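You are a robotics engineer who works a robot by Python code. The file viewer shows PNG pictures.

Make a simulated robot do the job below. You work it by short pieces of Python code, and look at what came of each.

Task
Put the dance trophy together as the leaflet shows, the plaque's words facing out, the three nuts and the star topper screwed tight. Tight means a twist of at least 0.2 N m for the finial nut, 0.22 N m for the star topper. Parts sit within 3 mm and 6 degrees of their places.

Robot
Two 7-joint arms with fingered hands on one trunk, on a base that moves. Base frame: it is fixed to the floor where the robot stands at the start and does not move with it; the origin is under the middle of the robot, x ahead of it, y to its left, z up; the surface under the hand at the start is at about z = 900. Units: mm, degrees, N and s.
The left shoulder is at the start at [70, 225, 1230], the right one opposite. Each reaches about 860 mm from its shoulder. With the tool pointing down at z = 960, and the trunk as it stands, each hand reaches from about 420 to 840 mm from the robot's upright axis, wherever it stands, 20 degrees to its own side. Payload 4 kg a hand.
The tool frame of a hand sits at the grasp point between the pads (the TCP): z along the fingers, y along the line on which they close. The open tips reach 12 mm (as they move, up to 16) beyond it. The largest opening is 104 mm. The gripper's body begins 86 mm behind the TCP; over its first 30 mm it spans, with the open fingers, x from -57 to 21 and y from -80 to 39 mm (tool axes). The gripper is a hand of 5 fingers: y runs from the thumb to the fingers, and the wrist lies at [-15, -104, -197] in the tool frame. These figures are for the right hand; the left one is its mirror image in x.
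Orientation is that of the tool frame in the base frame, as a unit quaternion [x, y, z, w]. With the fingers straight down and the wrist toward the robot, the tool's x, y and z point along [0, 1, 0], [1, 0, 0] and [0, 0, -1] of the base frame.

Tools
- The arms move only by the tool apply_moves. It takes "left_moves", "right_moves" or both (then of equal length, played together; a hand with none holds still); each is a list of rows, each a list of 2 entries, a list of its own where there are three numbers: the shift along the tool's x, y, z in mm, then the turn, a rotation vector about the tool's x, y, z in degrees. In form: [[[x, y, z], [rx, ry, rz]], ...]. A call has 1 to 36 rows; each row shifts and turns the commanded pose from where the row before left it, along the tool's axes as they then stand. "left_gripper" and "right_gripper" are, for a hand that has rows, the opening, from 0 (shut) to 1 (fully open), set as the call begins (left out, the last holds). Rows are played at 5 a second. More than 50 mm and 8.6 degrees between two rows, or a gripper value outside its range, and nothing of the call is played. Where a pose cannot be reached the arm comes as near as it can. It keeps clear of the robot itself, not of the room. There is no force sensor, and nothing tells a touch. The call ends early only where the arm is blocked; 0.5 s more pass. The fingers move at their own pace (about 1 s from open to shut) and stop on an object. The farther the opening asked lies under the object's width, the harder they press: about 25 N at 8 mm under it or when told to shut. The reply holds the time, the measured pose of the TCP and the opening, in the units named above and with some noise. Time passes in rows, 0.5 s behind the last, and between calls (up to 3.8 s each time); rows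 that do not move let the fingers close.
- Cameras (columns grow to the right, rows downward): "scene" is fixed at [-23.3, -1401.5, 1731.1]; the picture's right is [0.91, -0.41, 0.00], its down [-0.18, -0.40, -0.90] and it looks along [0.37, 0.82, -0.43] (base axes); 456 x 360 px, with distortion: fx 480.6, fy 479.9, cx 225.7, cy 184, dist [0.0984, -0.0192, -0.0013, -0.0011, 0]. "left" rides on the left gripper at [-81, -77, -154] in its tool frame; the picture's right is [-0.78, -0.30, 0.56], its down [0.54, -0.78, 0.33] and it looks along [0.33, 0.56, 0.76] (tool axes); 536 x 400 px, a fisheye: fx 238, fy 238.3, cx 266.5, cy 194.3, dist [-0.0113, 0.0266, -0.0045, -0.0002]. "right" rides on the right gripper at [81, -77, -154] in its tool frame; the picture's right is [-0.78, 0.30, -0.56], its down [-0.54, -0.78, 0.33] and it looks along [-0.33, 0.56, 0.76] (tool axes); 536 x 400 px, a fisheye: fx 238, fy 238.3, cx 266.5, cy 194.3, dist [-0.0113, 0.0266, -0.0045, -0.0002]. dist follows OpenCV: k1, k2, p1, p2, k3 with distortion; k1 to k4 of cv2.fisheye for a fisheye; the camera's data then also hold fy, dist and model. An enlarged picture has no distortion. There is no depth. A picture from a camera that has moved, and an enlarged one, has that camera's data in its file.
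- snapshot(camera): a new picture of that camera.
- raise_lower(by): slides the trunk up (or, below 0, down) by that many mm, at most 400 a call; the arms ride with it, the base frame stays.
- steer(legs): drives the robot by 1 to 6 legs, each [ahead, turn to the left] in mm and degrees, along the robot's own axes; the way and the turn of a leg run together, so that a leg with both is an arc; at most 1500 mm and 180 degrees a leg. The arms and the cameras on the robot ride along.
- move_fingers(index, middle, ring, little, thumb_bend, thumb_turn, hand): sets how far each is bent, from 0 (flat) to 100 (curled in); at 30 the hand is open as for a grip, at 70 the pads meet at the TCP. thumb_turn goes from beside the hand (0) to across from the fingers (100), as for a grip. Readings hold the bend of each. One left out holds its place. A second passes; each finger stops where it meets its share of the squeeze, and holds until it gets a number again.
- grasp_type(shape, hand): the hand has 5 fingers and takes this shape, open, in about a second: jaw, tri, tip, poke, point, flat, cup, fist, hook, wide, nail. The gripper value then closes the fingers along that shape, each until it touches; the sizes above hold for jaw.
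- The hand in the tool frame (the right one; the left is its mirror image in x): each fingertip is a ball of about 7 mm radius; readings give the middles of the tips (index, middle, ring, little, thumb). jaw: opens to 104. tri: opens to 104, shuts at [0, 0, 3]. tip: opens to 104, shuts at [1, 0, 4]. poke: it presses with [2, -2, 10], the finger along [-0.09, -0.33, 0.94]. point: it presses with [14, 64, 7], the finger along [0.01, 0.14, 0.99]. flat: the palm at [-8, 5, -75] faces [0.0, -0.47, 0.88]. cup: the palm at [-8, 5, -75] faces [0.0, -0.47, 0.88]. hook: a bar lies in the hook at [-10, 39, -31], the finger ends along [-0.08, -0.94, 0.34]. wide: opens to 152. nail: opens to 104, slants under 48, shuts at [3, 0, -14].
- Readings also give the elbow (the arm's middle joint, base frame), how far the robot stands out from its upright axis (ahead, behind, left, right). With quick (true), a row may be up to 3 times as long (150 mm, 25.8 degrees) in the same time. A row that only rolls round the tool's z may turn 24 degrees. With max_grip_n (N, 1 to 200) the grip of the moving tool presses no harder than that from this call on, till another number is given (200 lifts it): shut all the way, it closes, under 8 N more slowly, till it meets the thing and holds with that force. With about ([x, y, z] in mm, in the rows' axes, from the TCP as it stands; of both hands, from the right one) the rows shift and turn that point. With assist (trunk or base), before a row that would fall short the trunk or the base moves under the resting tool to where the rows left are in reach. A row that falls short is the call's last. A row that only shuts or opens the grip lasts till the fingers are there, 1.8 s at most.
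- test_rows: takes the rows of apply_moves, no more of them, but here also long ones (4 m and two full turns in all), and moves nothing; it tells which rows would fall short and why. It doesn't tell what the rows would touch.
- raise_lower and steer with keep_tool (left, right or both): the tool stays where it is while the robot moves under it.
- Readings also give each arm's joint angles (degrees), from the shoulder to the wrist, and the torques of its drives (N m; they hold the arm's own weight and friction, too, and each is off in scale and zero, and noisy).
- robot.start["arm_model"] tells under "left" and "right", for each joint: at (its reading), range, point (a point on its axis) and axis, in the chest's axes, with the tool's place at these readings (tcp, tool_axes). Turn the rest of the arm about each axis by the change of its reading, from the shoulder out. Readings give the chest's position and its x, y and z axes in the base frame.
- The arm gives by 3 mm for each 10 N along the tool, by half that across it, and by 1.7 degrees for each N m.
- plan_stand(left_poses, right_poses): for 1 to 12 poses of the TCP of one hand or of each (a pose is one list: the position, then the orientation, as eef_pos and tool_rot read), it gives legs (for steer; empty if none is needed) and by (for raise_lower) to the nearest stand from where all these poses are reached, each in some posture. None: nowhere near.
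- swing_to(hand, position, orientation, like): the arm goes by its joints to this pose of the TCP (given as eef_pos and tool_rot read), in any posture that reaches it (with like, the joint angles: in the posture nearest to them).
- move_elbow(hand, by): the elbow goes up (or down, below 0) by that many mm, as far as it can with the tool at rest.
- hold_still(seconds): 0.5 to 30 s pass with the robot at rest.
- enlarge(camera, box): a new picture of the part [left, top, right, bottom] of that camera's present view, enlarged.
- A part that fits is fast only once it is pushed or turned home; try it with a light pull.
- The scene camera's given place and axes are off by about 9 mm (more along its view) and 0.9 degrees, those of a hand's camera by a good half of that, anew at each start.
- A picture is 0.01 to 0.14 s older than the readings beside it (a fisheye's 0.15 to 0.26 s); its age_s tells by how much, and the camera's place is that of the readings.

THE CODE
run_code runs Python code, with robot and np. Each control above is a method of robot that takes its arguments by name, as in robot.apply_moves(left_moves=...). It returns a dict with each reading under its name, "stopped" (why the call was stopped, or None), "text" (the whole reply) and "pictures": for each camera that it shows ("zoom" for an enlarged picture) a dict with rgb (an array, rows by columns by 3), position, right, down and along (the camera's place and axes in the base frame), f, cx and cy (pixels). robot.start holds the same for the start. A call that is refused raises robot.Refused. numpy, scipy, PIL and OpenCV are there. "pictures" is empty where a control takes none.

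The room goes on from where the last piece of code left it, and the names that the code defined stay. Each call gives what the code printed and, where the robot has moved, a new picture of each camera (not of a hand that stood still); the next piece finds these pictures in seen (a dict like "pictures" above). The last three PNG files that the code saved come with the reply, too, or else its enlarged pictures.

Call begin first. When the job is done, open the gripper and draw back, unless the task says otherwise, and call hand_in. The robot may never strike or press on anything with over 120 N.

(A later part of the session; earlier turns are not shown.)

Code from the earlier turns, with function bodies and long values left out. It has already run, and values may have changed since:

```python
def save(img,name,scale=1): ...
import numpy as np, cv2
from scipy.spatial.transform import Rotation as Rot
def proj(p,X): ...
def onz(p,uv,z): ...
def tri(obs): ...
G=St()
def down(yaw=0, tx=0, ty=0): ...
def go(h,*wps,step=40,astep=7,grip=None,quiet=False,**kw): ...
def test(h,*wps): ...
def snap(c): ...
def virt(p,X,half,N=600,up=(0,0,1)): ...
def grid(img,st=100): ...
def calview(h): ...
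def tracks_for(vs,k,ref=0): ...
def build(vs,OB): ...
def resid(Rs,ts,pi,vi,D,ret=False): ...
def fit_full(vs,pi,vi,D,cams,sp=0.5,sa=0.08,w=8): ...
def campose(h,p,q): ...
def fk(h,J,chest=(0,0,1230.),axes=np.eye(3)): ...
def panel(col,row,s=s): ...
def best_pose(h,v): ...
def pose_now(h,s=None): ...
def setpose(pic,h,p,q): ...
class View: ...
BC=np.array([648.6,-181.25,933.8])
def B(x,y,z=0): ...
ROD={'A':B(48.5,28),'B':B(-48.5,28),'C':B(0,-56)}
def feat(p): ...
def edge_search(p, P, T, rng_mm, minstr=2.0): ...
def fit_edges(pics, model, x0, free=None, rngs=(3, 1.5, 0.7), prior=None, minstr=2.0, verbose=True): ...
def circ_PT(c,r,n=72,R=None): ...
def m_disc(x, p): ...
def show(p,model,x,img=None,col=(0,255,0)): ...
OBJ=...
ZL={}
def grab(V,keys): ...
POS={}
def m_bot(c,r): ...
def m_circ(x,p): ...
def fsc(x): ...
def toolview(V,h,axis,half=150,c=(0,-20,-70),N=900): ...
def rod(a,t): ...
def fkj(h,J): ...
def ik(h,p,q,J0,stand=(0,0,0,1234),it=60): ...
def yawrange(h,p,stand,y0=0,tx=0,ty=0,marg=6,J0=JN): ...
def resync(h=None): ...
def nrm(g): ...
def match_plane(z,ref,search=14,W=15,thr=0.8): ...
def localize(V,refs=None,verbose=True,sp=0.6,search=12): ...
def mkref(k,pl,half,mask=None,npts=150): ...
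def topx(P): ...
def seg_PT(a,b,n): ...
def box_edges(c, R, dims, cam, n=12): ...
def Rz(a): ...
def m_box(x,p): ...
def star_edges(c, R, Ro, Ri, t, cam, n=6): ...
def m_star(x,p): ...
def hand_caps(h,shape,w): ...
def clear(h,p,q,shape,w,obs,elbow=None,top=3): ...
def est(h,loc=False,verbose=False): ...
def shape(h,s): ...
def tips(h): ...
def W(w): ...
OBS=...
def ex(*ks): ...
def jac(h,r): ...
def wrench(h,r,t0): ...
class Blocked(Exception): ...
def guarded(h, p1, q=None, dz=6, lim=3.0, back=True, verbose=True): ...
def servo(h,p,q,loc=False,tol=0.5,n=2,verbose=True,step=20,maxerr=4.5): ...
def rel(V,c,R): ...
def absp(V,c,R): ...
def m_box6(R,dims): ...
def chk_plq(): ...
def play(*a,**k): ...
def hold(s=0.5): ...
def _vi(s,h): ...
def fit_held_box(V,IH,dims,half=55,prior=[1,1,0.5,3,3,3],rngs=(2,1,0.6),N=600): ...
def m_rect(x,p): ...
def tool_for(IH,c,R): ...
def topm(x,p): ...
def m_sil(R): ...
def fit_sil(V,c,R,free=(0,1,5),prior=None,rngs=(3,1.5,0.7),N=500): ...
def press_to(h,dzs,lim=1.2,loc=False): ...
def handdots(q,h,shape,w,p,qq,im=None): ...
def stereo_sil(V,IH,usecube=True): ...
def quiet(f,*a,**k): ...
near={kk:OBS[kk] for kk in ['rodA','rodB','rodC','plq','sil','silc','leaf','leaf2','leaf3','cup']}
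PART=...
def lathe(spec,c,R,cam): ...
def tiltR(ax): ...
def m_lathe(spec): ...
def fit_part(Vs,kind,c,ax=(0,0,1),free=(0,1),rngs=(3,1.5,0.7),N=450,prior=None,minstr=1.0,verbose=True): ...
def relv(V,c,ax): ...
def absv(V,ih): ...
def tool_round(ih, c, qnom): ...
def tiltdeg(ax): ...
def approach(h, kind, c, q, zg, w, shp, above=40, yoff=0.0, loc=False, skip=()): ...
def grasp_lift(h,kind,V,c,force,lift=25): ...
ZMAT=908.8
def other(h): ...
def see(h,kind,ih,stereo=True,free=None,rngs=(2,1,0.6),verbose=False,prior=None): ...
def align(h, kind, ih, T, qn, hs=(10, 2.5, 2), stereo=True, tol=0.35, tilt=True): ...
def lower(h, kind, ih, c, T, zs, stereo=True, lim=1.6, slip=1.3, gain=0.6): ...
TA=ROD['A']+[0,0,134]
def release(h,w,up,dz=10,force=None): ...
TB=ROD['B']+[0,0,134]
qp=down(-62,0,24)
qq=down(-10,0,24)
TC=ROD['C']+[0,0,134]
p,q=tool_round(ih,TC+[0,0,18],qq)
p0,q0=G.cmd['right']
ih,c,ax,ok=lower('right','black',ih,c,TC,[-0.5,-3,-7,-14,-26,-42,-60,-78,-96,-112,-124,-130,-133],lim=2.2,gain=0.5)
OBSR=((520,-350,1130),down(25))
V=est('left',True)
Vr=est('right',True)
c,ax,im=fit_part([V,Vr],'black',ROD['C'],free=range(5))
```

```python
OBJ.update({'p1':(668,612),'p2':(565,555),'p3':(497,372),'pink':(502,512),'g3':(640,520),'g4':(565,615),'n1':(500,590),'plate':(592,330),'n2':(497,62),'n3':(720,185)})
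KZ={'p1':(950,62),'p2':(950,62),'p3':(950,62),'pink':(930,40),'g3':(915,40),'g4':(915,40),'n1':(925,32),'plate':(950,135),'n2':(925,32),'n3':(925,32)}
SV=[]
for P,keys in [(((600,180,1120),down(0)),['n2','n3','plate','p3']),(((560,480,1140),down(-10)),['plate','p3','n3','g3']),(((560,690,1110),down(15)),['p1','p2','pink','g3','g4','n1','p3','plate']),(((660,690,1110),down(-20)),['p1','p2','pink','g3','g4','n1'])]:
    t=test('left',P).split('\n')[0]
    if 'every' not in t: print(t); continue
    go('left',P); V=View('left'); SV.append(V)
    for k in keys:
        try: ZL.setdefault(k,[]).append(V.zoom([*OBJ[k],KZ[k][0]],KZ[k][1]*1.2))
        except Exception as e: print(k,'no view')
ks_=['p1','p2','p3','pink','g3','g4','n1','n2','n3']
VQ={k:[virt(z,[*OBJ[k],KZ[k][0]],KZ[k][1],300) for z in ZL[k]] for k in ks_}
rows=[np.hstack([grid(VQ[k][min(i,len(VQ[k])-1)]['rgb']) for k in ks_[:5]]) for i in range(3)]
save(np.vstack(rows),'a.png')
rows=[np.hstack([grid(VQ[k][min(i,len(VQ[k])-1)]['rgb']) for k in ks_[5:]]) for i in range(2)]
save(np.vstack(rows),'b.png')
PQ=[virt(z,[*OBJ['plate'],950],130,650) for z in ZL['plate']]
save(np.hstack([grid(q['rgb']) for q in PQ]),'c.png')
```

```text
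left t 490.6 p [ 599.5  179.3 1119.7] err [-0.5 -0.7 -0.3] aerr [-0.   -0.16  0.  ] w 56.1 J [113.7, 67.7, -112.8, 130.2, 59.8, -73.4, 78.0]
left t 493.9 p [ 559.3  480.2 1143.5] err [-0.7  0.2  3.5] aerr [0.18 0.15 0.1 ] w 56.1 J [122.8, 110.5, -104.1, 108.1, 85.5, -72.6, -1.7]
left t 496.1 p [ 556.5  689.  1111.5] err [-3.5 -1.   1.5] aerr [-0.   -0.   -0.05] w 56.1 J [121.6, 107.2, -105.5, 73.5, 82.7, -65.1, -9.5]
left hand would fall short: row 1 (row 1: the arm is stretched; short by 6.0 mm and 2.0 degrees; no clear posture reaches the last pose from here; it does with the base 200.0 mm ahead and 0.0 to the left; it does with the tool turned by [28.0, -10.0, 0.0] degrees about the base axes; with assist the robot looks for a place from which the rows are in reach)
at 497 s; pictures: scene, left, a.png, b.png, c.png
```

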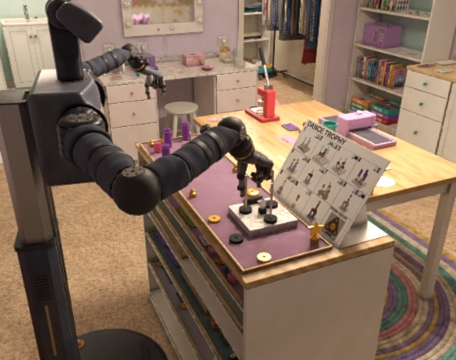

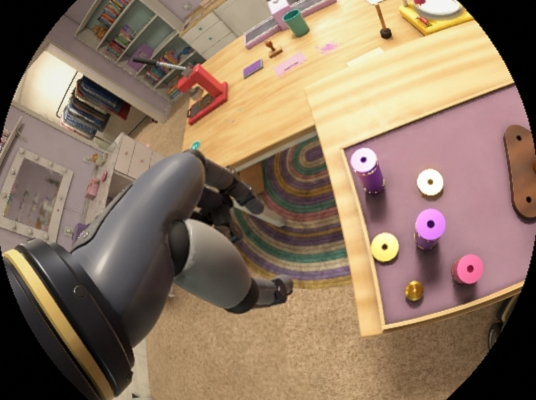

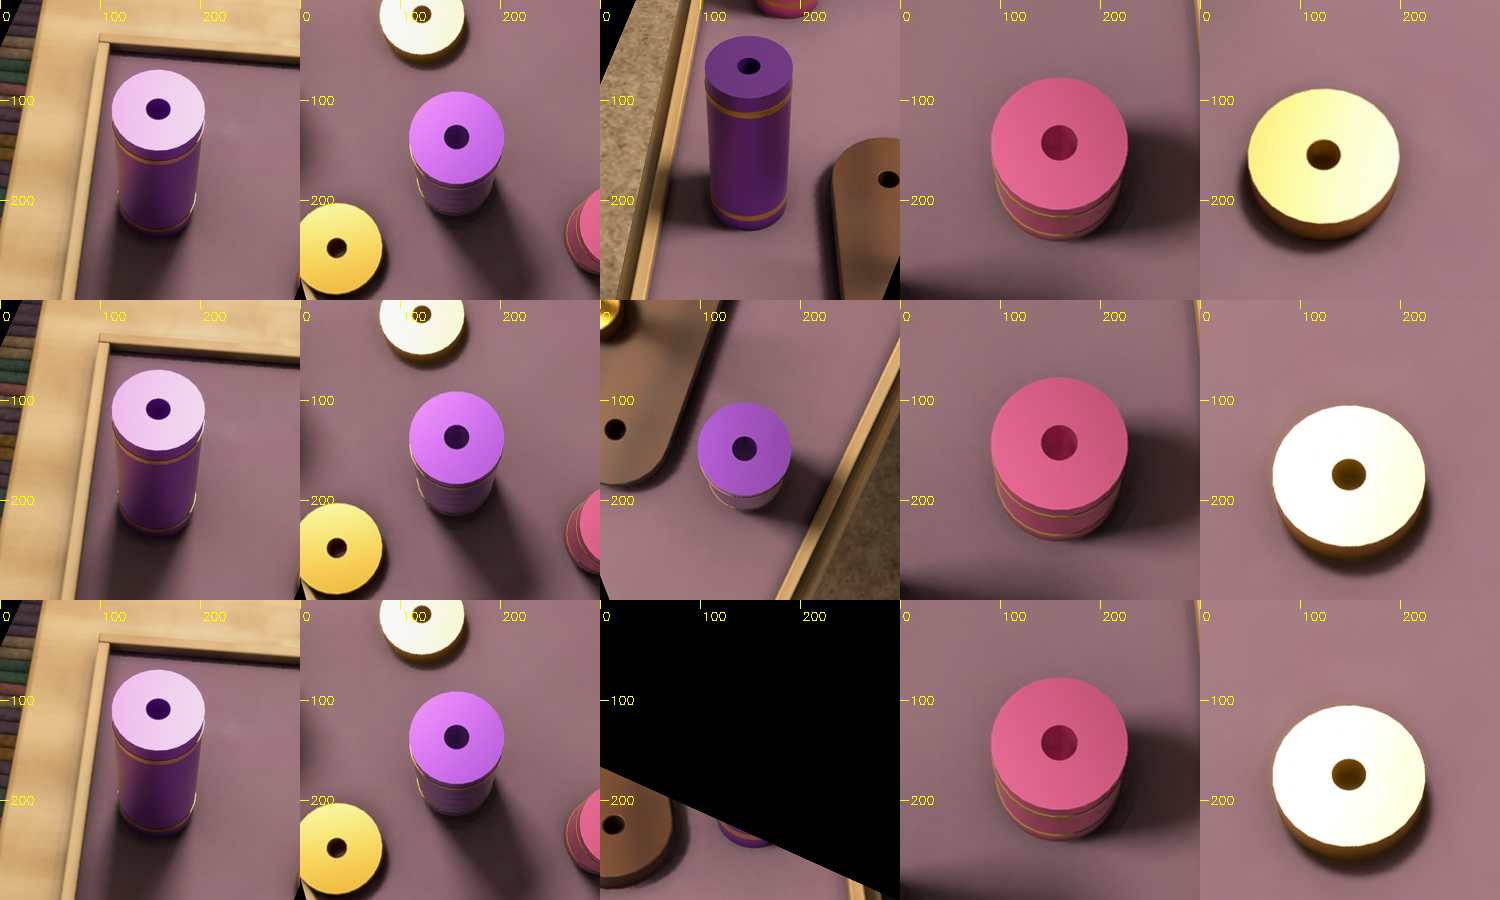

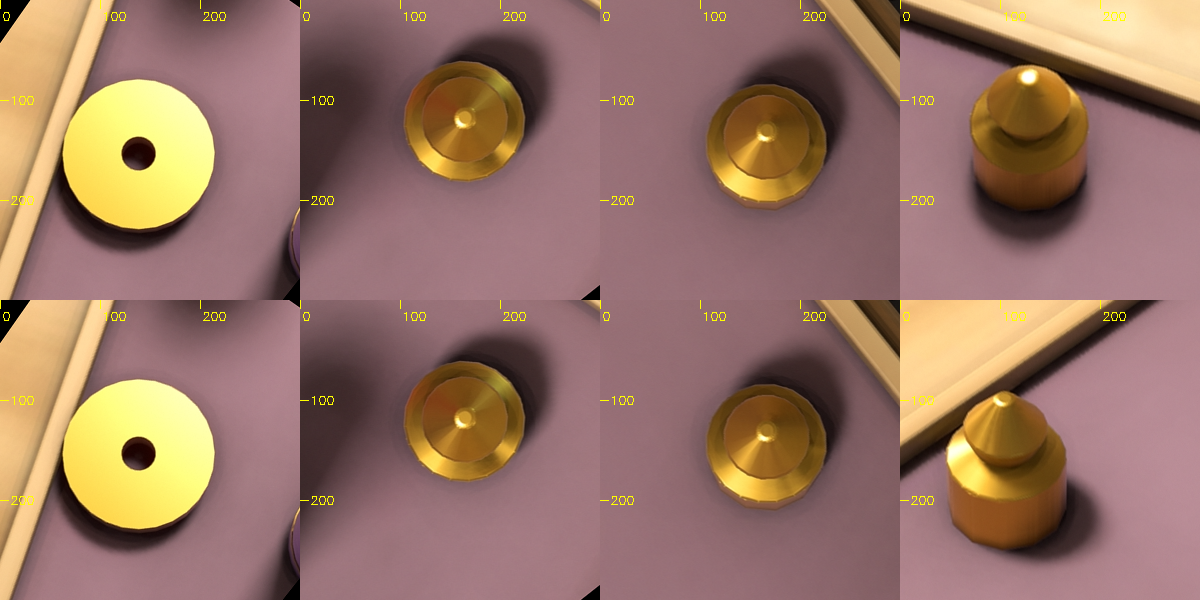

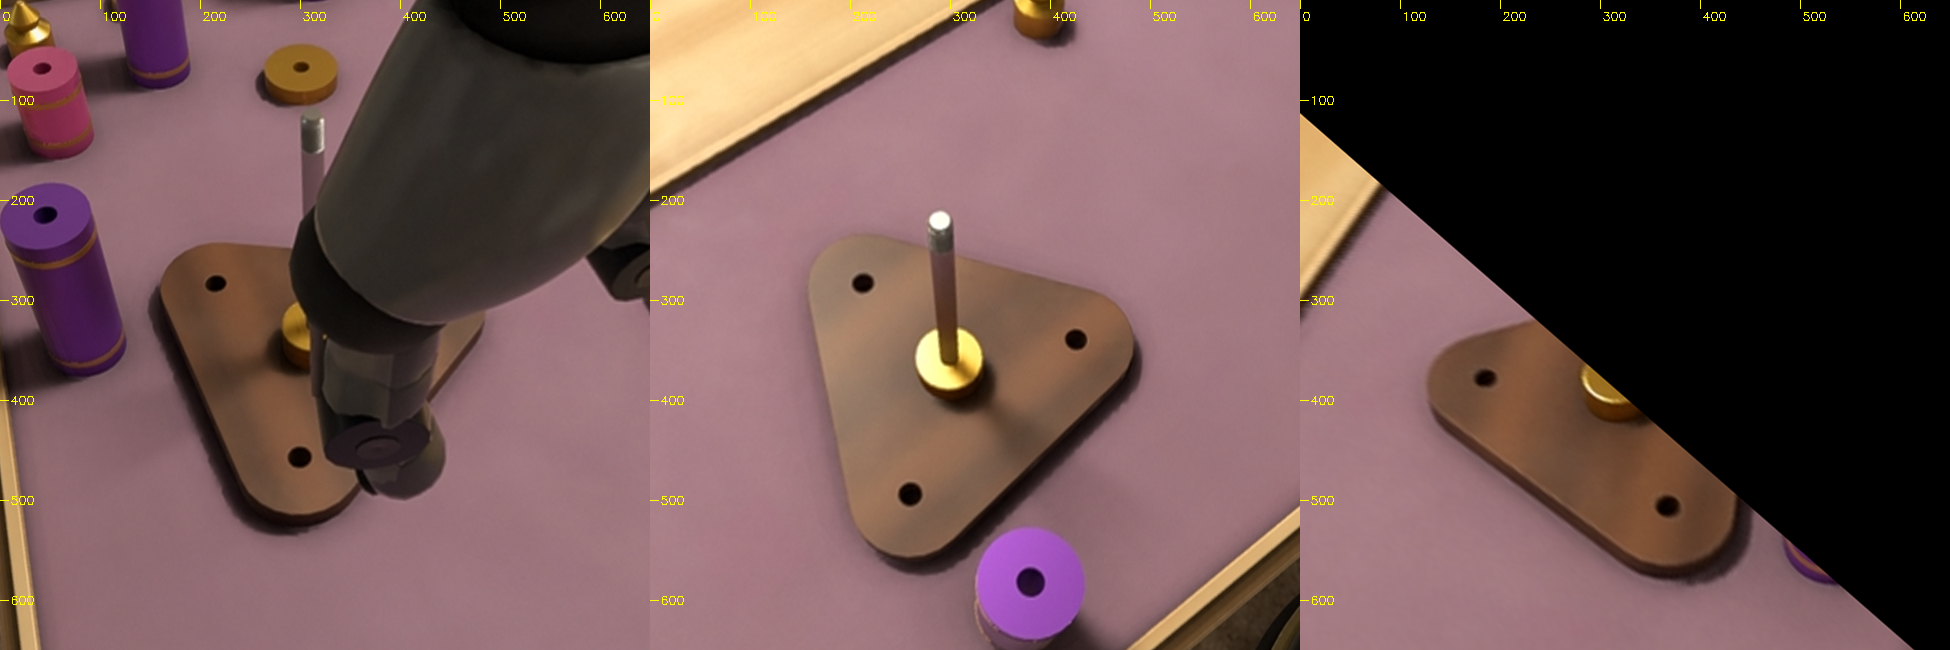

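```python
Xt,res=tri([(VQ['p3'][0],(148,66)),(VQ['p3'][1],(144,148))]); print(Xt,res)
def m_colfree(x,p): # cx,cy,z0,h,r,rh
    return lathe(dict(circ=[(x[4],x[3],'top',60),(x[5],x[3],'top',30),(x[4],0,'bot',60)],sil=[(x[4],12,66)]),x[:3],Rot.identity(),p['position'])
x=fit_edges(ZL['p3'][:2],m_colfree,[Xt[0],Xt[1],ZMAT,Xt[2]-ZMAT,17,4.5],rngs=(2,1,0.6)); POS['p3']=x; HC=x[3]+x[2]-ZMAT
for k,uv in [('p1',(158,108)),('p2',(156,137))]:
    c=onz(VQ[k][0],uv,ZMAT+HC); POS[k]=fit_edges(ZL[k],m_colfree,[c[0],c[1],ZMAT,HC,x[4],x[5]],free=[0,1,3],rngs=(2,1,0.6))
Xp,res=tri([(VQ['pink'][0],(159,142)),(PQ[0],(42,68))]); print(Xp,res)
for k,uv in [('g3',(149,174)),('g4',(138,153))]:
    c=onz(VQ[k][-1],uv,ZMAT+10); POS[k]=fit_edges(ZL[k],m_disc,[*c,19.9,4.47],free=[0,1],rngs=(2,1,0.6))
for a,b in [((216,283),(213,283)),((299,457),(425,339))]:
    pass
print('rod top',tri([(PQ[0],(312,118)),(PQ[1],(289,219))]))
H=[onz(PQ[1],uv,921) for uv in [(213,283),(425,339),(260,494)]]; print(H,np.mean(H,0))
print([onz(PQ[0],uv,921) for uv in [(216,283),(299,457)]],[onz(PQ[2],uv,921) for uv in [(185,378),(367,506)]])
print('nut tip',tri([(VQ['n3'][0],(128,75)),(VQ['n3'][1],(103,97))]))
```

```text
[496.07 377.67 992.89] [0.28 0.28]
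fit [495.95 377.75 908.15  84.79  16.9    4.43] n 295 inl 0.73 med 0.106
fit [662.69 608.35 908.8   84.55  16.9    4.43] n 152 inl 0.92 med 0.082
fit [559.49 555.89 908.8   84.61  16.9    4.43] n 146 inl 0.86 med 0.086
[500.53 516.05 953.16] [0.65 0.65]
fit [632.6  524.5  918.8   19.9    4.47] n 171 inl 0.76 med 0.092
fit [562.49 617.31 918.8   19.9    4.47] n 108 inl 1.0 med 0.048
rod top (array([ 591.96,  342.59, 1048.09]), array([0.73, 0.73]))
[array([646.88, 351.07, 921.  ]), array([570.91, 291.79, 921.  ]), array([557.16, 387.41, 921.  ])] [591.65 343.42 921.  ]
[array([557.29, 386.45, 921.  ]), array([570.21, 290.46, 921.  ])] [array([646.29, 351.7 , 921.  ]), array([556.48, 388.13, 921.  ])]
nut tip (array([725.97, 192.37, 941.61]), array([0.32, 0.32]))
at 497 s; pictures: none, as the robot has not moved
```

```python
PART['col']=dict(h=85,circ=[(16.9,84.7,'top',50),(4.45,84.7,'top',24),(16.9,0,'bot',60)],sil=[(17,12,72)],r=17,rg=15)
PART['pink']=dict(h=44,circ=[(16.9,44,'top',50),(4.45,44,'top',24),(16.9,0,'bot',60)],sil=[(17,12,32)],r=17,rg=15)
for k in ['p1','p2','p3']: OBS[k]=(POS[k][0],POS[k][1],17,994)
OBS['pink']=(500.5,516,17,953); OBS['plate']=(591.7,343.4,80,921); OBS['prod']=(591.7,343.4,4,1048); OBS['n3']=(726,192.4,13,942); OBS['n1']=(505,592,13,942)
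for k in ['g3','g4']: OBS[k]=(POS[k][0],POS[k][1],20,919)
OBS['sil']=near['sil']
OBSR=((545,-375,1120),down(25,-20,0)); print(test('right',OBSR))
go('right',OBSR); s=snap('right'); print(proj(s,[TA+[0,0,90],TB+[0,0,90],TC+[0,0,90],BC]))
shape('left','tri')
qp=down(20); c=np.array([*POS['p3'][:2],ZMAT])
print(clear('left',c+[0,0,73+3.5],qp,'tri',52,ex('p3')))
go('left',(c+[0,30,200],qp),(c+[0,0,125],qp,20),grip=W(52))
V,c=approach('left','col',c,qp,72,52,'tri',yoff=-1.5,above=45)
```

```text
every row is in reach
right fingertips at the last pose, as now bent (base frame): [[573.0, -362.0, 1127.0], [529.0, -393.0, 1162.0], [530.0, -410.0, 1169.0], [531.0, -421.0, 1174.0], [513.0, -389.0, 1104.0]]
right t 497.6 p [ 544.  -374.8 1119.6] err [-1.   0.2 -0.4] aerr [0.23 0.02 0.02] w 54.6 J [78.6, 83.6, -83.0, 117.3, 89.4, -29.6, -2.6]
[[226.39  50.57]
 [178.22  37.46]
 [246.76  83.06]
 [149.75 170.66]]
[(47.2, 'prod', 0), (53.3, 'plate', 2), (55.8, 'rimN', 14)]
left t 501.5 p [ 493.7  378.  1033.4] err [-2.25  0.25 -0.4 ] aerr [ 0.08  0.51 -0.05] w 51.4 J [114.0, 115.3, -123.5, 139.8, 42.5, -71.6, 62.7]
fit [495.24 377.94 908.8    0.     0.  ] n 135 inl 0.92 med 0.077
  lags [0.0, -0.8, -0.2]
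fit [495.46 377.34 908.8    0.     0.  ] n 135 inl 0.67 med 0.173
  lags [0.5, -0.0, 0.1, -0.0, 0.1]
fit [495.53 377.47 908.8    0.     0.  ] n 138 inl 0.9 med 0.116
grasp point in tool [-0.16 -1.24  3.63]
left w 51.4 tips [[-9.5, 33.1, 4.5], [8.6, 32.7, 3.6], [25.5, -7.7, -55.1], [35.8, -7.9, -61.8], [0.0, -33.6, 2.7]] bend [50.0, 50.0, 95.0, 96.0, 51.0, 100.0]
at 512 s; pictures: scene, right, left, a.png
```

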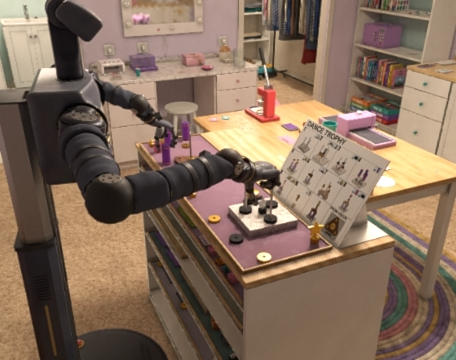

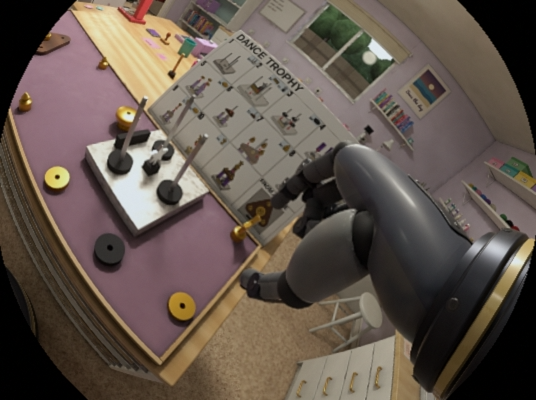

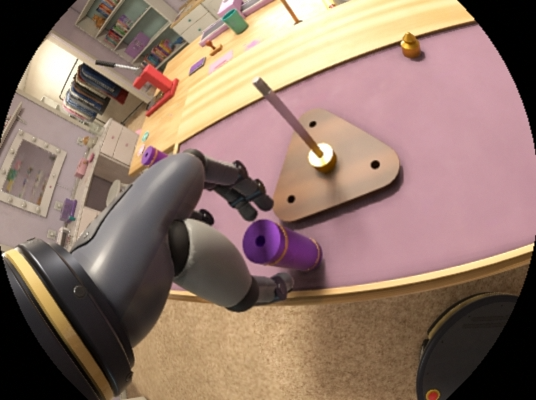

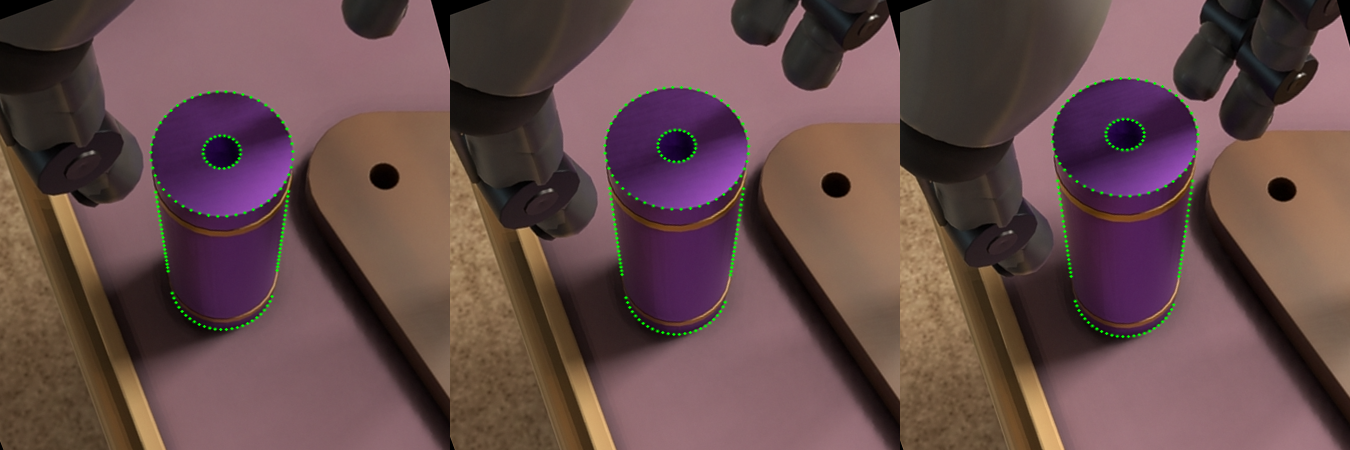

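```python
def align(h,kind,ih,T,qn,hs=(10,2.5),stereo=True,tol=0.6,ntilt=2,extra=3):
    T=np.asarray(T,float)
    V,c,ax,im,Vs=see(h,kind,ih,stereo,rngs=(3,1.5,0.7)); ih=relv(V,c,ax); print('  at',c-T,tiltdeg(ax),'ih',ih[0])
    n0=len(hs); hs=list(hs)+[hs[-1]]*extra
    for i,hh in enumerate(hs):
        if i>=n0 and np.linalg.norm((c-T)[:2])<tol and abs(c[2]-T[2]-hh)<1.2: break
        assert np.linalg.norm(V.p-G.cmd[h][0])<8
        if i<ntilt:
            G.cmd[h]=(V.p,V.q); p,q=tool_round(ih,T+[0,0,hh],qn)
        else: p,q=G.cmd[h]; p=p+0.6*(T+[0,0,hh]-c)
        go(h,(p,q),step=8,quiet=True)
        V,c,ax,im,Vs=see(h,kind,ih,stereo); ih=relv(V,c,ax); print('  at',c-T,tiltdeg(ax),'ih',ih[0])
    G.cmd[h]=(V.p,V.q); save(im,'a.png',1.3)
    return ih,c,ax
ih=grasp_lift('left','col',V,c,14); OBS.pop('p3')
qq=down(-35); p,q=tool_round(ih,TC+[0,0,20],qq); p0,q0=G.cmd['left']
wps=[((p0[0],p0[1],p[2]),None),((600,50,p[2]),down(-20)),(p,q)]
print(test('left',*wps,(p-[0,0,142],q)))
go('left',*wps,step=25)
ih,c,ax=align('left','col',ih,TC,qq)
```

```text
left w 22.4 tips [[-10.2, 18.6, 5.9], [8.9, 17.0, 2.9], [24.7, -7.2, -63.4], [35.4, -7.6, -68.7], [0.3, -22.7, 3.2]] bend [61.0, 62.0, 100.0, 100.0, 59.0, 100.0]
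Traceback (most recent call last):
  File "code74", line 16, in <module>
    ih=grasp_lift('left','col',V,c,14); OBS.pop('p3')
AssertionError: missed
at 514 s; pictures: scene, left
```

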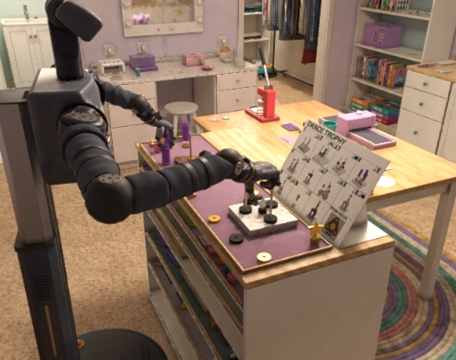

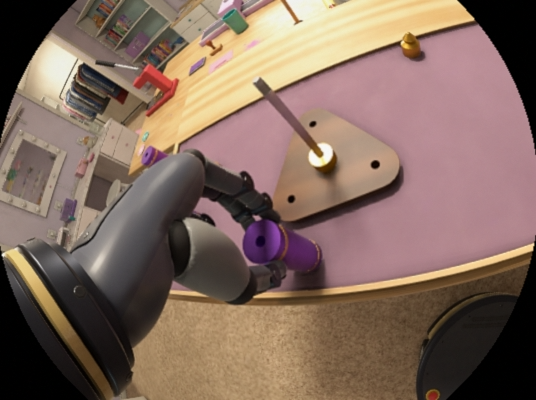

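```python
PART['col']['rg']=13; PART['pink']['rg']=13
def lift_fit(h,kind,ih,lift=25):
    p,q=G.cmd[h]; go(h,(p+[0,0,lift],q),step=7,quiet=True); V=View(h); tips(h)
    c,ax,im=fit_part([V],kind,*absv(V,ih),free=[0,1,3,4]); ih=relv(V,c,ax); print('in hand',ih[0],'tilt',tiltdeg(ax))
    save(im,'b.png'); return ih
ih=lift_fit('left','col',relv(V,c,[0,0,1.])); OBS.pop('p3')
qq=down(-35); p,q=tool_round(ih,TC+[0,0,20],qq); p0,q0=G.cmd['left']
wps=[((p0[0],p0[1],p[2]),None),((600,50,p[2]),down(-20)),(p,q)]
print(test('left',*wps,(p-[0,0,142],q)))
go('left',*wps,step=25)
ih,c,ax=align('left','col',ih,TC,qq)
```

```text
left w 22.4 tips [[-10.2, 18.6, 5.9], [8.9, 17.0, 2.9], [25.2, -5.6, -64.9], [37.3, -6.4, -70.1], [0.9, -22.7, 3.1]] bend [61.0, 62.0, 100.0, 100.0, 59.0, 100.0]
fit [493.38 378.69 933.36   1.21   1.13] n 134 inl 0.9 med 0.068
in hand [ 1.37 -2.29 75.63] tilt [ 1.13 -1.21]
every row is in reach
left fingertips at the last pose, as now bent (base frame): [[659.0, -256.0, 1017.0], [669.0, -240.0, 1019.0], [661.0, -212.0, 1086.0], [667.0, -202.0, 1091.0], [632.0, -223.0, 1018.0]]
left t 522.6 p [ 651.2 -238.1 1164.4] err [ 1.63 -0.32  0.94] aerr [-0.2  -0.21 -0.07] w 22.7 J [98.9, 2.1, -92.1, 73.5, 70.8, -64.8, 53.1]
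  at [ 1.64 -1.06 20.87] [0.27 1.4 ] ih [ 0.43 -1.54 76.28]
  at [ 0.66 -0.24  9.94] [-0.09 -0.09] ih [ 0.27 -1.53 76.09]
  at [-1.88  0.59  2.78] [ 0.96 -0.43] ih [ 0.05 -2.7  76.29]
  at [-0.94  0.46  2.58] [ 0.44 -0.77] ih [ 0.48 -2.49 76.16]
  at [ 0.11 -0.52  2.24] [-0.07 -0.71] ih [ 0.39 -2.24 76.08]
at 527 s; pictures: scene, left, b.png, a.png
```

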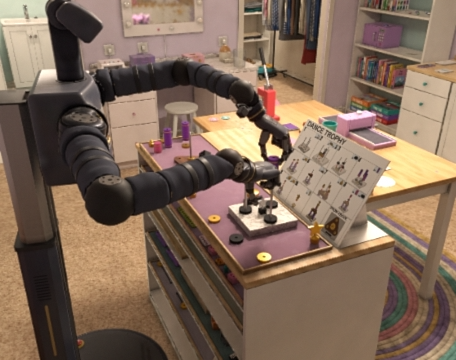

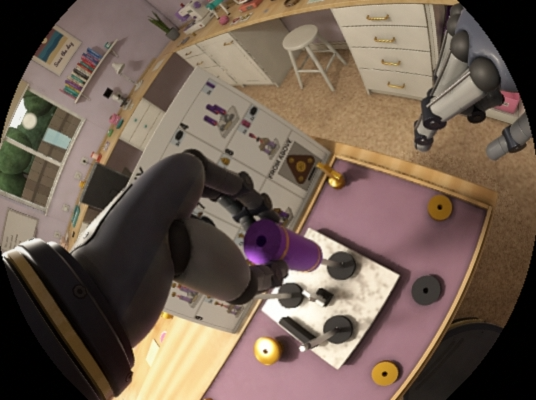

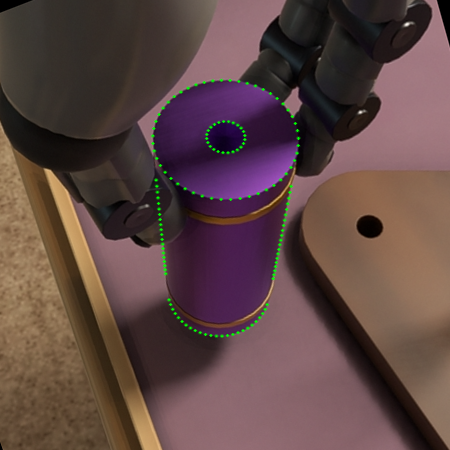

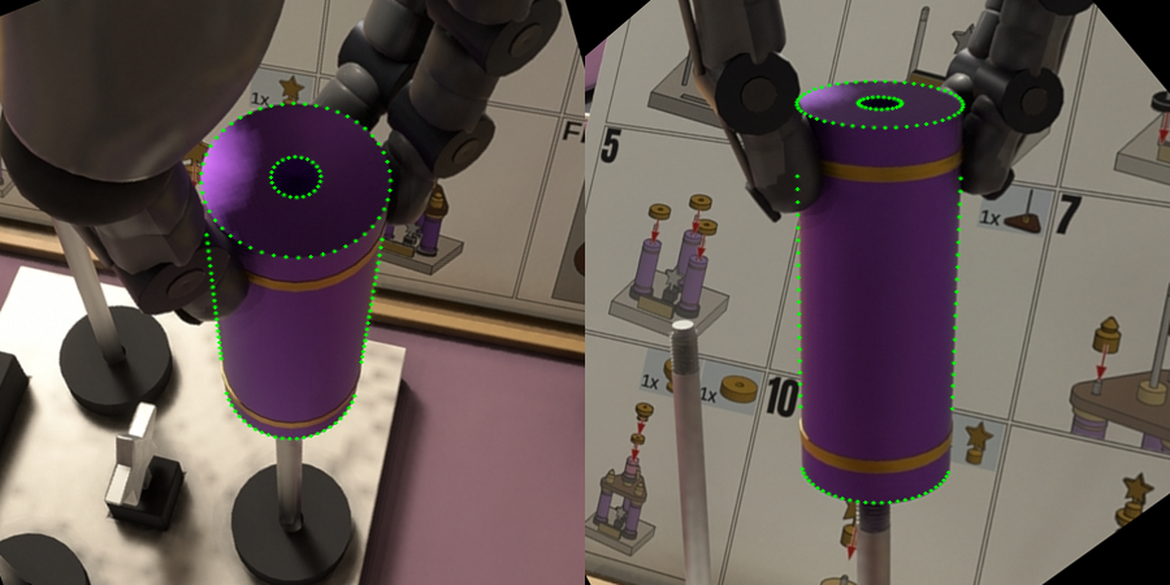

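```python
def lower(h,kind,ih,c,T,zs,stereo=True,lim=2.2,gain=0.5,zg=0):
    T=np.asarray(T,float); p,q=G.cmd[h]; off=p[2]-c[2]; ih0=ih; e=(T-c)[:2]; g0=ih0[0]+zg*ih0[1]
    try:
        for z in zs:
            p=np.array([p[0]+gain*e[0],p[1]+gain*e[1],T[2]+z+off]); go(h,(p,q),step=4,quiet=True)
            V,c,ax,im,Vs=see(h,kind,ih,stereo); ih=relv(V,c,ax); lag=c[2]-T[2]-z; e=(T-c)[:2]
            hx=(V.p+V.q.apply(g0)-T)[:2]
            if c[2]<T[2]-4: e=np.clip(-hx,-1.5,1.5)
            print('  z',z,'part',c-T,'tilt',tiltdeg(ax),'lag',round(lag,1),'grip xy',hx,'slip',ih[0]+zg*ih[1]-g0)
            if lag>lim or np.abs(tiltdeg(ax)).max()>7: print('  resistance'); return ih,c,ax,False
    finally: save(im,'a.png',1.3)
    return ih,c,ax,True
ZCOL=[-0.5,-3,-7,-14,-26,-42,-60,-78,-96,-110,-118,-121]
ih,c,ax,ok=lower('left','col',ih,c,TC,ZCOL,zg=72)
```

```text
z -0.5 part [ 0.2   0.65 -0.42] tilt [ 0.06 -0.67] lag 0.1 grip xy [-0.22 -0.68] slip [0.7  0.13 0.14]
  z -3 part [ 0.28 -0.7  -3.34] tilt [ 0.05 -0.63] lag -0.3 grip xy [-0.14 -1.96] slip [0.66 0.13 0.06]
  z -7 part [ 0.05  0.49 -7.86] tilt [ 0.01 -0.56] lag -0.9 grip xy [-0.14 -0.34] slip [0.22 0.09 0.18]
  z -14 part [  0.1   -0.2  -14.58] tilt [ 0.24 -0.47] lag -0.6 grip xy [ 0.1  -1.05] slip [ 0.39  0.1  -0.02]
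  z -26 part [ -0.09   0.77 -26.27] tilt [ 0.31 -0.4 ] lag -0.3 grip xy [0.   0.01] slip [0.39 0.1  0.03]
  z -42 part [ -0.46   0.59 -41.92] tilt [ 0.3  -0.42] lag 0.1 grip xy [-0.37 -0.18] slip [ 0.37  0.09 -0.02]
  z -60 part [ -0.8    0.41 -60.09] tilt [ 0.3  -0.42] lag -0.1 grip xy [-0.64 -0.35] slip [ 0.31  0.05 -0.13]
  z -78 part [ -0.68   0.78 -78.56] tilt [ 0.5  -0.01] lag -0.6 grip xy [-0.24  0.51] slip [ 0.31  0.01 -0.13]
  z -96 part [ -0.66   0.7  -97.3 ] tilt [0.62 0.13] lag -1.3 grip xy [-0.24  0.68] slip [0.37 0.18 0.18]
  z -110 part [  -0.41    0.14 -110.51] tilt [ 0.58 -0.34] lag -0.5 grip xy [-0.13 -0.58] slip [0.5  0.19 0.33]
  z -118 part [  -0.75    0.56 -118.43] tilt [ 0.46 -0.37] lag -0.4 grip xy [-0.41 -0.21] slip [0.38 0.03 0.03]
  z -121 part [  -0.13    0.26 -120.96] tilt [ 0.37 -0.46] lag 0.0 grip xy [ 0.13 -0.62] slip [ 0.37  0.   -0.04]
at 545 s; pictures: scene, left, a.png
```

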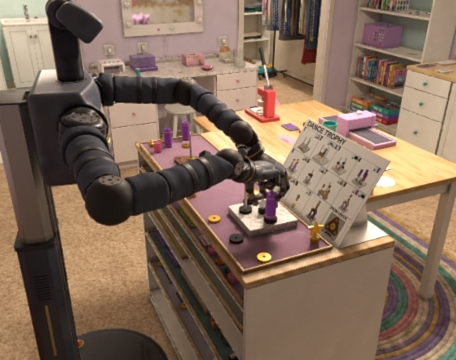

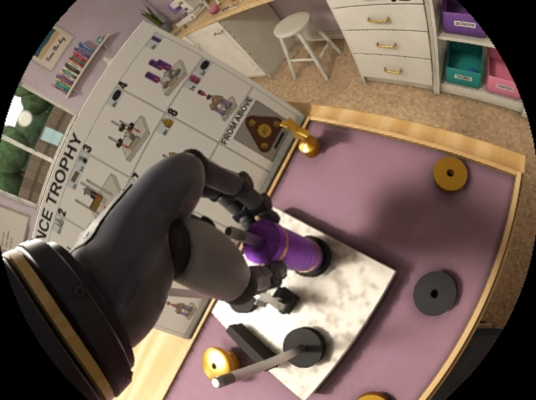

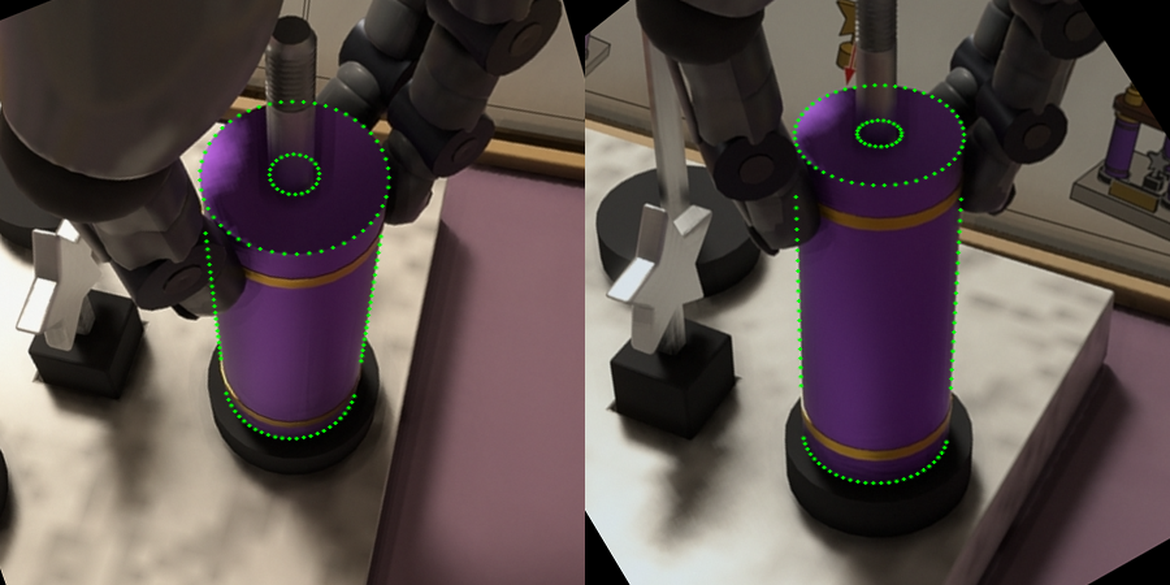

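```python
ih,c,ax,ok=lower('left','col',ih,c,TC,[-122.2],zg=72)
release('left',48,75)
qp=down(20); c2=np.array([*POS['p2'][:2],ZMAT])
print(clear('left',c2+[0,0,73+3.5],qp,'tri',52,ex('p2')))
wps=[((630,-100,1130),None),((600,250,1130),down(0)),(c2+[0,0,210],qp),(c2+[0,0,125],qp,20)]
print(test('left',*wps))
go('left',*wps,grip=W(52))
Vr=est('right',True); c,ax,im=fit_part([Vr],'col',ROD['C']+[0,0,12],free=[0,1,2]); print(c-ROD['C']); save(im,'b.png')
V,c=approach('left','col',c2,qp,72,52,'tri',yoff=-2,above=45)
```

```text
z -122.2 part [   0.09   -0.12 -121.59] tilt [ 0.3  -0.27] lag 0.6 grip xy [ 0.39 -0.55] slip [ 0.11  0.01 -0.  ]
left w 48.5 tips [[-8.1, 31.4, 3.9], [9.0, 31.1, 4.1], [25.3, -6.7, -55.8], [36.0, -8.5, -61.4], [0.3, -32.4, 2.3]] bend [51.0, 52.0, 95.0, 96.0, 52.0, 100.0]
  lags [0.5, -0.5, 0.6]
  lags [0.6, -1.5, -0.3, -0.9]
[(28.5, 'pink', 14), (41.0, 'p1', 4), (48.2, 'n1', 14)]
every row is in reach
left fingertips at the last pose, as now bent (base frame): [[587.0, 558.0, 1029.0], [581.0, 575.0, 1029.0], [540.0, 577.0, 1089.0], [535.0, 587.0, 1095.0], [525.0, 545.0, 1030.0]]
left t 557.9 p [ 555.6  555.6 1032.6] err [-3.89 -0.29 -1.2 ] aerr [-0.25  0.04  0.36] w 51.1 J [102.1, 111.7, -108.9, 104.5, 65.4, -50.8, 31.7]
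fit [ 647.23 -238.24  946.91    0.      0.  ] n 139 inl 0.94 med 0.088
[-0.73 -0.99 13.11]
fit [560.06 555.32 908.8    0.     0.  ] n 137 inl 0.92 med 0.083
  lags [-1.4, -0.7, -1.8]
fit [559.96 555.35 908.8    0.     0.  ] n 138 inl 0.93 med 0.069
  lags [0.4, -0.8, -0.4, 1.1, -0.4]
fit [559.99 555.76 908.8    0.     0.  ] n 139 inl 0.88 med 0.064
grasp point in tool [ 0.27 -2.1   3.55]
left w 51.1 tips [[-8.7, 32.2, 4.2], [8.9, 33.8, 4.2], [25.3, -6.7, -55.8], [36.0, -8.5, -61.4], [-0.1, -33.5, 3.2]] bend [50.0, 51.0, 95.0, 96.0, 51.0, 100.0]
at 567 s; pictures: scene, left, b.png, a.png
```

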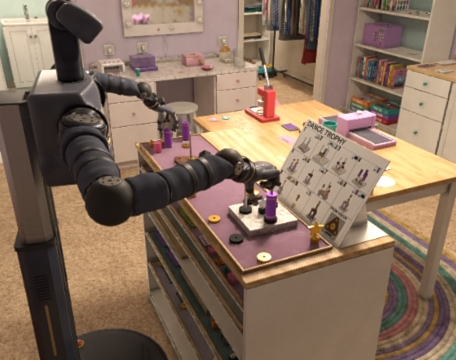

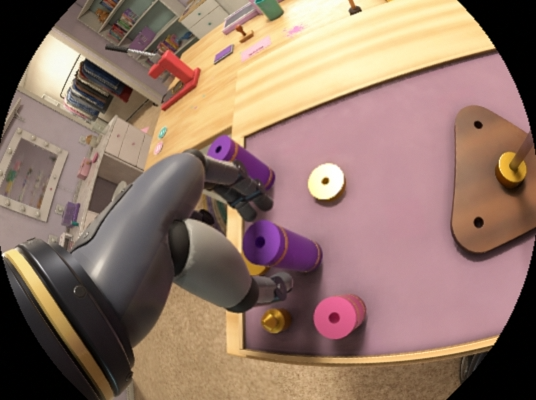

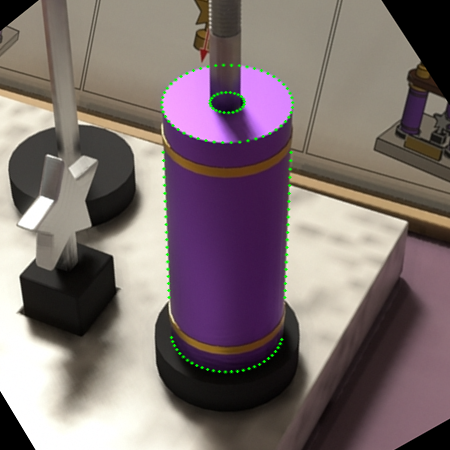

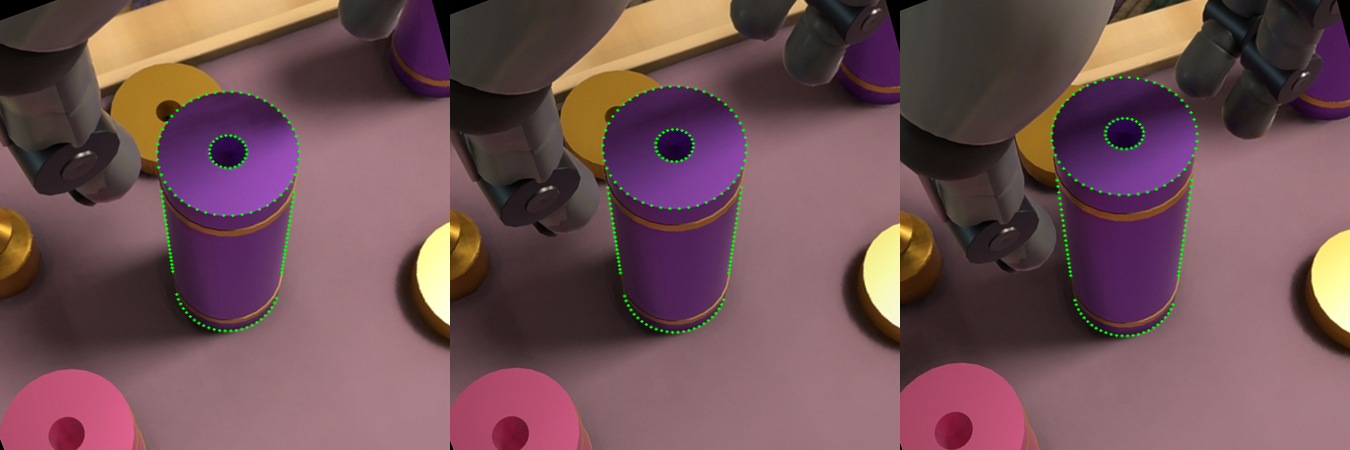

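```python
assert np.linalg.norm(V.q.inv().apply(c+[0,0,72]-V.p)-[0,-2,3.5])<2 and np.linalg.norm(c-c2)<4
ih=grasp_lift('left','col',V,c,14); OBS.pop('p2')
qq=down(-30); p,q=tool_round(ih,TA+[0,0,20],qq); p0,q0=G.cmd['left']
wps=[((p0[0],p0[1],p[2]),None),((630,100,p[2]),down(-15)),(p,q)]
print(test('left',*wps,(p-[0,0,142],q)))
go('left',*wps,step=25)
ih,c,ax=align('left','col',ih,TA,qq)
```

```text
left w 24.6 tips [[-9.3, 18.2, 3.9], [8.4, 20.3, 2.7], [24.8, -7.3, -64.0], [36.9, -6.9, -70.9], [-0.4, -20.7, 2.9]] bend [62.0, 61.0, 100.0, 100.0, 60.0, 100.0]
left w 24.7 tips [[-9.3, 18.2, 3.9], [9.8, 18.6, 2.6], [24.9, -4.0, -65.0], [37.2, -4.9, -71.6], [-0.4, -20.7, 2.9]] bend [62.0, 61.0, 100.0, 100.0, 60.0, 100.0]
fit [559.64 558.92 933.18   0.78   0.96] n 132 inl 0.91 med 0.1
in hand [ 2.62 -0.51 75.56] tilt [ 0.96 -0.78]
every row is in reach
left fingertips at the last pose, as now bent (base frame): [[707.0, -172.0, 1018.0], [717.0, -156.0, 1018.0], [705.0, -130.0, 1086.0], [710.0, -119.0, 1092.0], [678.0, -145.0, 1018.0]]
left t 580.1 p [ 693.9 -154.  1162.4] err [-2.55  1.1  -0.99] aerr [-0.14  0.12 -0.16] w 23.7 J [99.2, 13.5, -92.6, 79.1, 71.0, -65.2, 51.8]
  at [-0.83  0.34 20.37] [-1.07 -0.31] ih [ 3.86  0.39 75.13]
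  at [ 1.14  0.83 10.13] [-0.05 -0.22] ih [ 3.91  0.46 75.15]
  at [0.1  0.23 1.27] [-0.07 -0.23] ih [ 3.94  0.46 75.2 ]
  at [-0.29 -0.58  1.91] [0.93 0.39] ih [ 3.08  0.06 75.38]
  at [0.3  0.07 2.6 ] [0.94 0.4 ] ih [ 3.1   0.04 75.39]
at 585 s; pictures: scene, left, a.png
```

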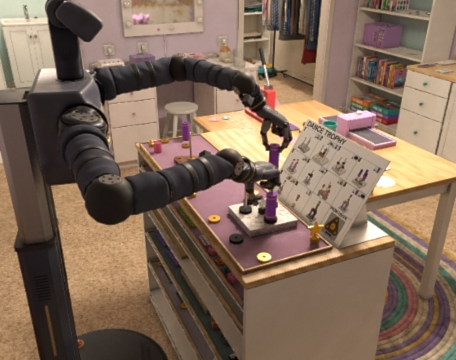

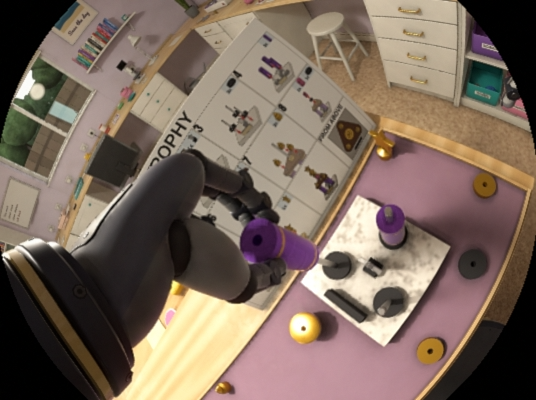

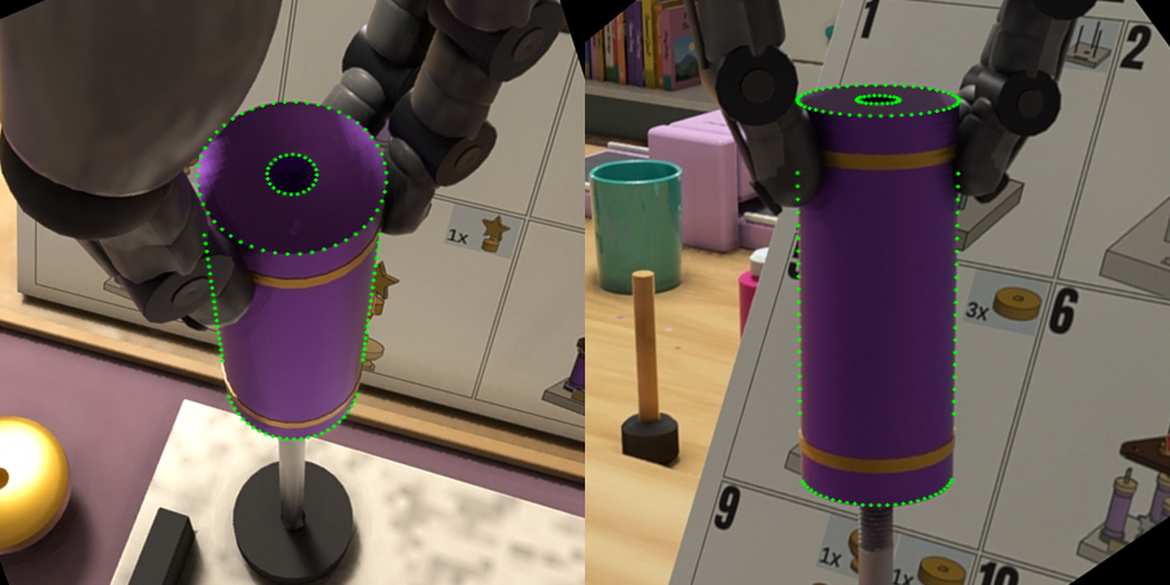

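```python
ih,c,ax,ok=lower('left','col',ih,c,TA,ZCOL+[-122.2],zg=72)
assert c[2]<947.5
release('left',48,75)
qp=down(35); c2=np.array([*POS['p1'][:2],ZMAT])
print(clear('left',c2+[0,0,73+3.5],qp,'tri',52,ex('p1')))
wps=[((660,-50,1130),None),((640,250,1130),down(10)),(c2+[0,-30,210],qp),(c2+[0,0,125],qp,20)]
t=test('left',*wps,(c2+[0,0,76],qp)); print(t); assert 'every' in t
go('left',*wps,grip=W(52))
Vr=est('right',True); c,ax,im=fit_part([Vr],'col',ROD['A']+[0,0,12],free=[2]); print(c-ROD['A']); save(im,'b.png')
V,c=approach('left','col',c2,qp,72,52,'tri',yoff=-2,above=45)
```

```text
z -0.5 part [-0.54  0.13 -0.06] tilt [1.02 0.14] lag 0.4 grip xy [0.92 0.53] slip [-0.29 -0.05 -0.15]
  z -3 part [-0.51 -0.18 -2.39] tilt [1.03 0.06] lag 0.6 grip xy [1.02 0.21] slip [-0.4  -0.06 -0.24]
  z -7 part [ 0.3   0.4  -6.61] tilt [1.02 0.08] lag 0.4 grip xy [1.77 0.77] slip [-0.33 -0.04 -0.14]
  z -14 part [ -0.71  -0.16 -13.59] tilt [1.04 0.06] lag 0.4 grip xy [0.8  0.21] slip [-0.36 -0.03 -0.16]
  z -26 part [ -0.95  -0.26 -25.22] tilt [ 0.46 -0.51] lag 0.8 grip xy [-0.14 -0.63] slip [-0.37 -0.06 -0.23]
  z -42 part [ -1.15   0.18 -41.59] tilt [ 0.81 -0.07] lag 0.4 grip xy [0.03 0.38] slip [-0.33 -0.   -0.12]
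  z -60 part [ -1.13   0.12 -59.69] tilt [ 0.35 -0.22] lag 0.3 grip xy [-0.52  0.15] slip [-0.35  0.   -0.19]
  z -78 part [ -1.1   -0.02 -77.92] tilt [ 0.61 -0.45] lag 0.1 grip xy [-0.08 -0.7 ] slip [-0.04 -0.27 -0.23]
  z -96 part [ -0.98   0.43 -96.14] tilt [ 0.56 -0.56] lag -0.1 grip xy [-0.1  -0.14] slip [-0.22 -0.09 -0.18]
  z -110 part [  -0.97    0.58 -109.91] tilt [ 1.   -0.21] lag 0.1 grip xy [0.49 0.5 ] slip [-0.27 -0.07 -0.24]
  z -118 part [  -0.97    0.64 -117.64] tilt [ 1.16 -0.5 ] lag 0.4 grip xy [0.61 0.17] slip [-0.2  -0.04 -0.23]
  z -121 part [  -0.82    0.66 -121.18] tilt [ 0.57 -0.34] lag -0.2 grip xy [0.04 0.37] slip [-0.21 -0.06 -0.17]
  z -122.2 part [  -0.72    0.72 -121.58] tilt [ 0.41 -0.22] lag 0.6 grip xy [0.07 0.1 ] slip [ 0.14 -0.4  -0.45]
left w 47.7 tips [[-9.0, 31.3, 3.7], [8.8, 31.6, 4.4], [25.4, -6.9, -55.9], [36.4, -8.3, -62.0], [-1.0, -32.0, 2.9]] bend [52.0, 52.0, 95.0, 96.0, 52.0, 100.0]
  lags [-1.1, 0.2, -1.8]
  lags [2.1, 2.2, -1.7, 1.0]
[(58.0, 'rimL', 5), (64.8, 'mat', 14), (69.0, 'g3', 14)]
every row is in reach
left fingertips at the last pose, as now bent (base frame): [[694.0, 618.0, 977.0], [683.0, 633.0, 977.0], [643.0, 624.0, 1037.0], [635.0, 632.0, 1043.0], [637.0, 589.0, 978.0]]
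left t 615.1 p [ 662.6  608.6 1029.1] err [-0.09  0.25 -4.7 ] aerr [-0.31 -0.1  -0.03] w 50.7 J [83.7, 89.8, -96.7, 77.9, 66.9, -47.9, 45.5]
fit [ 697.42 -153.81  946.21    0.      0.  ] n 115 inl 0.32 med 0.379
[ 0.    0.   12.41]
fit [662.52 607.62 908.8    0.     0.  ] n 139 inl 0.84 med 0.086
  lags [0.3, -0.8, 0.8]
fit [663.09 607.58 908.8    0.     0.  ] n 138 inl 0.86 med 0.065
  lags [0.1, -0.1, 0.9, 0.3, -0.2]
fit [662.65 607.8  908.8    0.     0.  ] n 139 inl 0.91 med 0.059
grasp point in tool [ 0.37 -1.66  3.6 ]
left w 50.7 tips [[-9.3, 33.1, 3.8], [9.1, 33.0, 3.6], [25.4, -6.9, -55.9], [36.4, -8.3, -62.0], [0.1, -33.4, 3.0]] bend [50.0, 50.0, 95.0, 96.0, 51.0, 100.0]
at 625 s; pictures: scene, left, b.png, a.png
```

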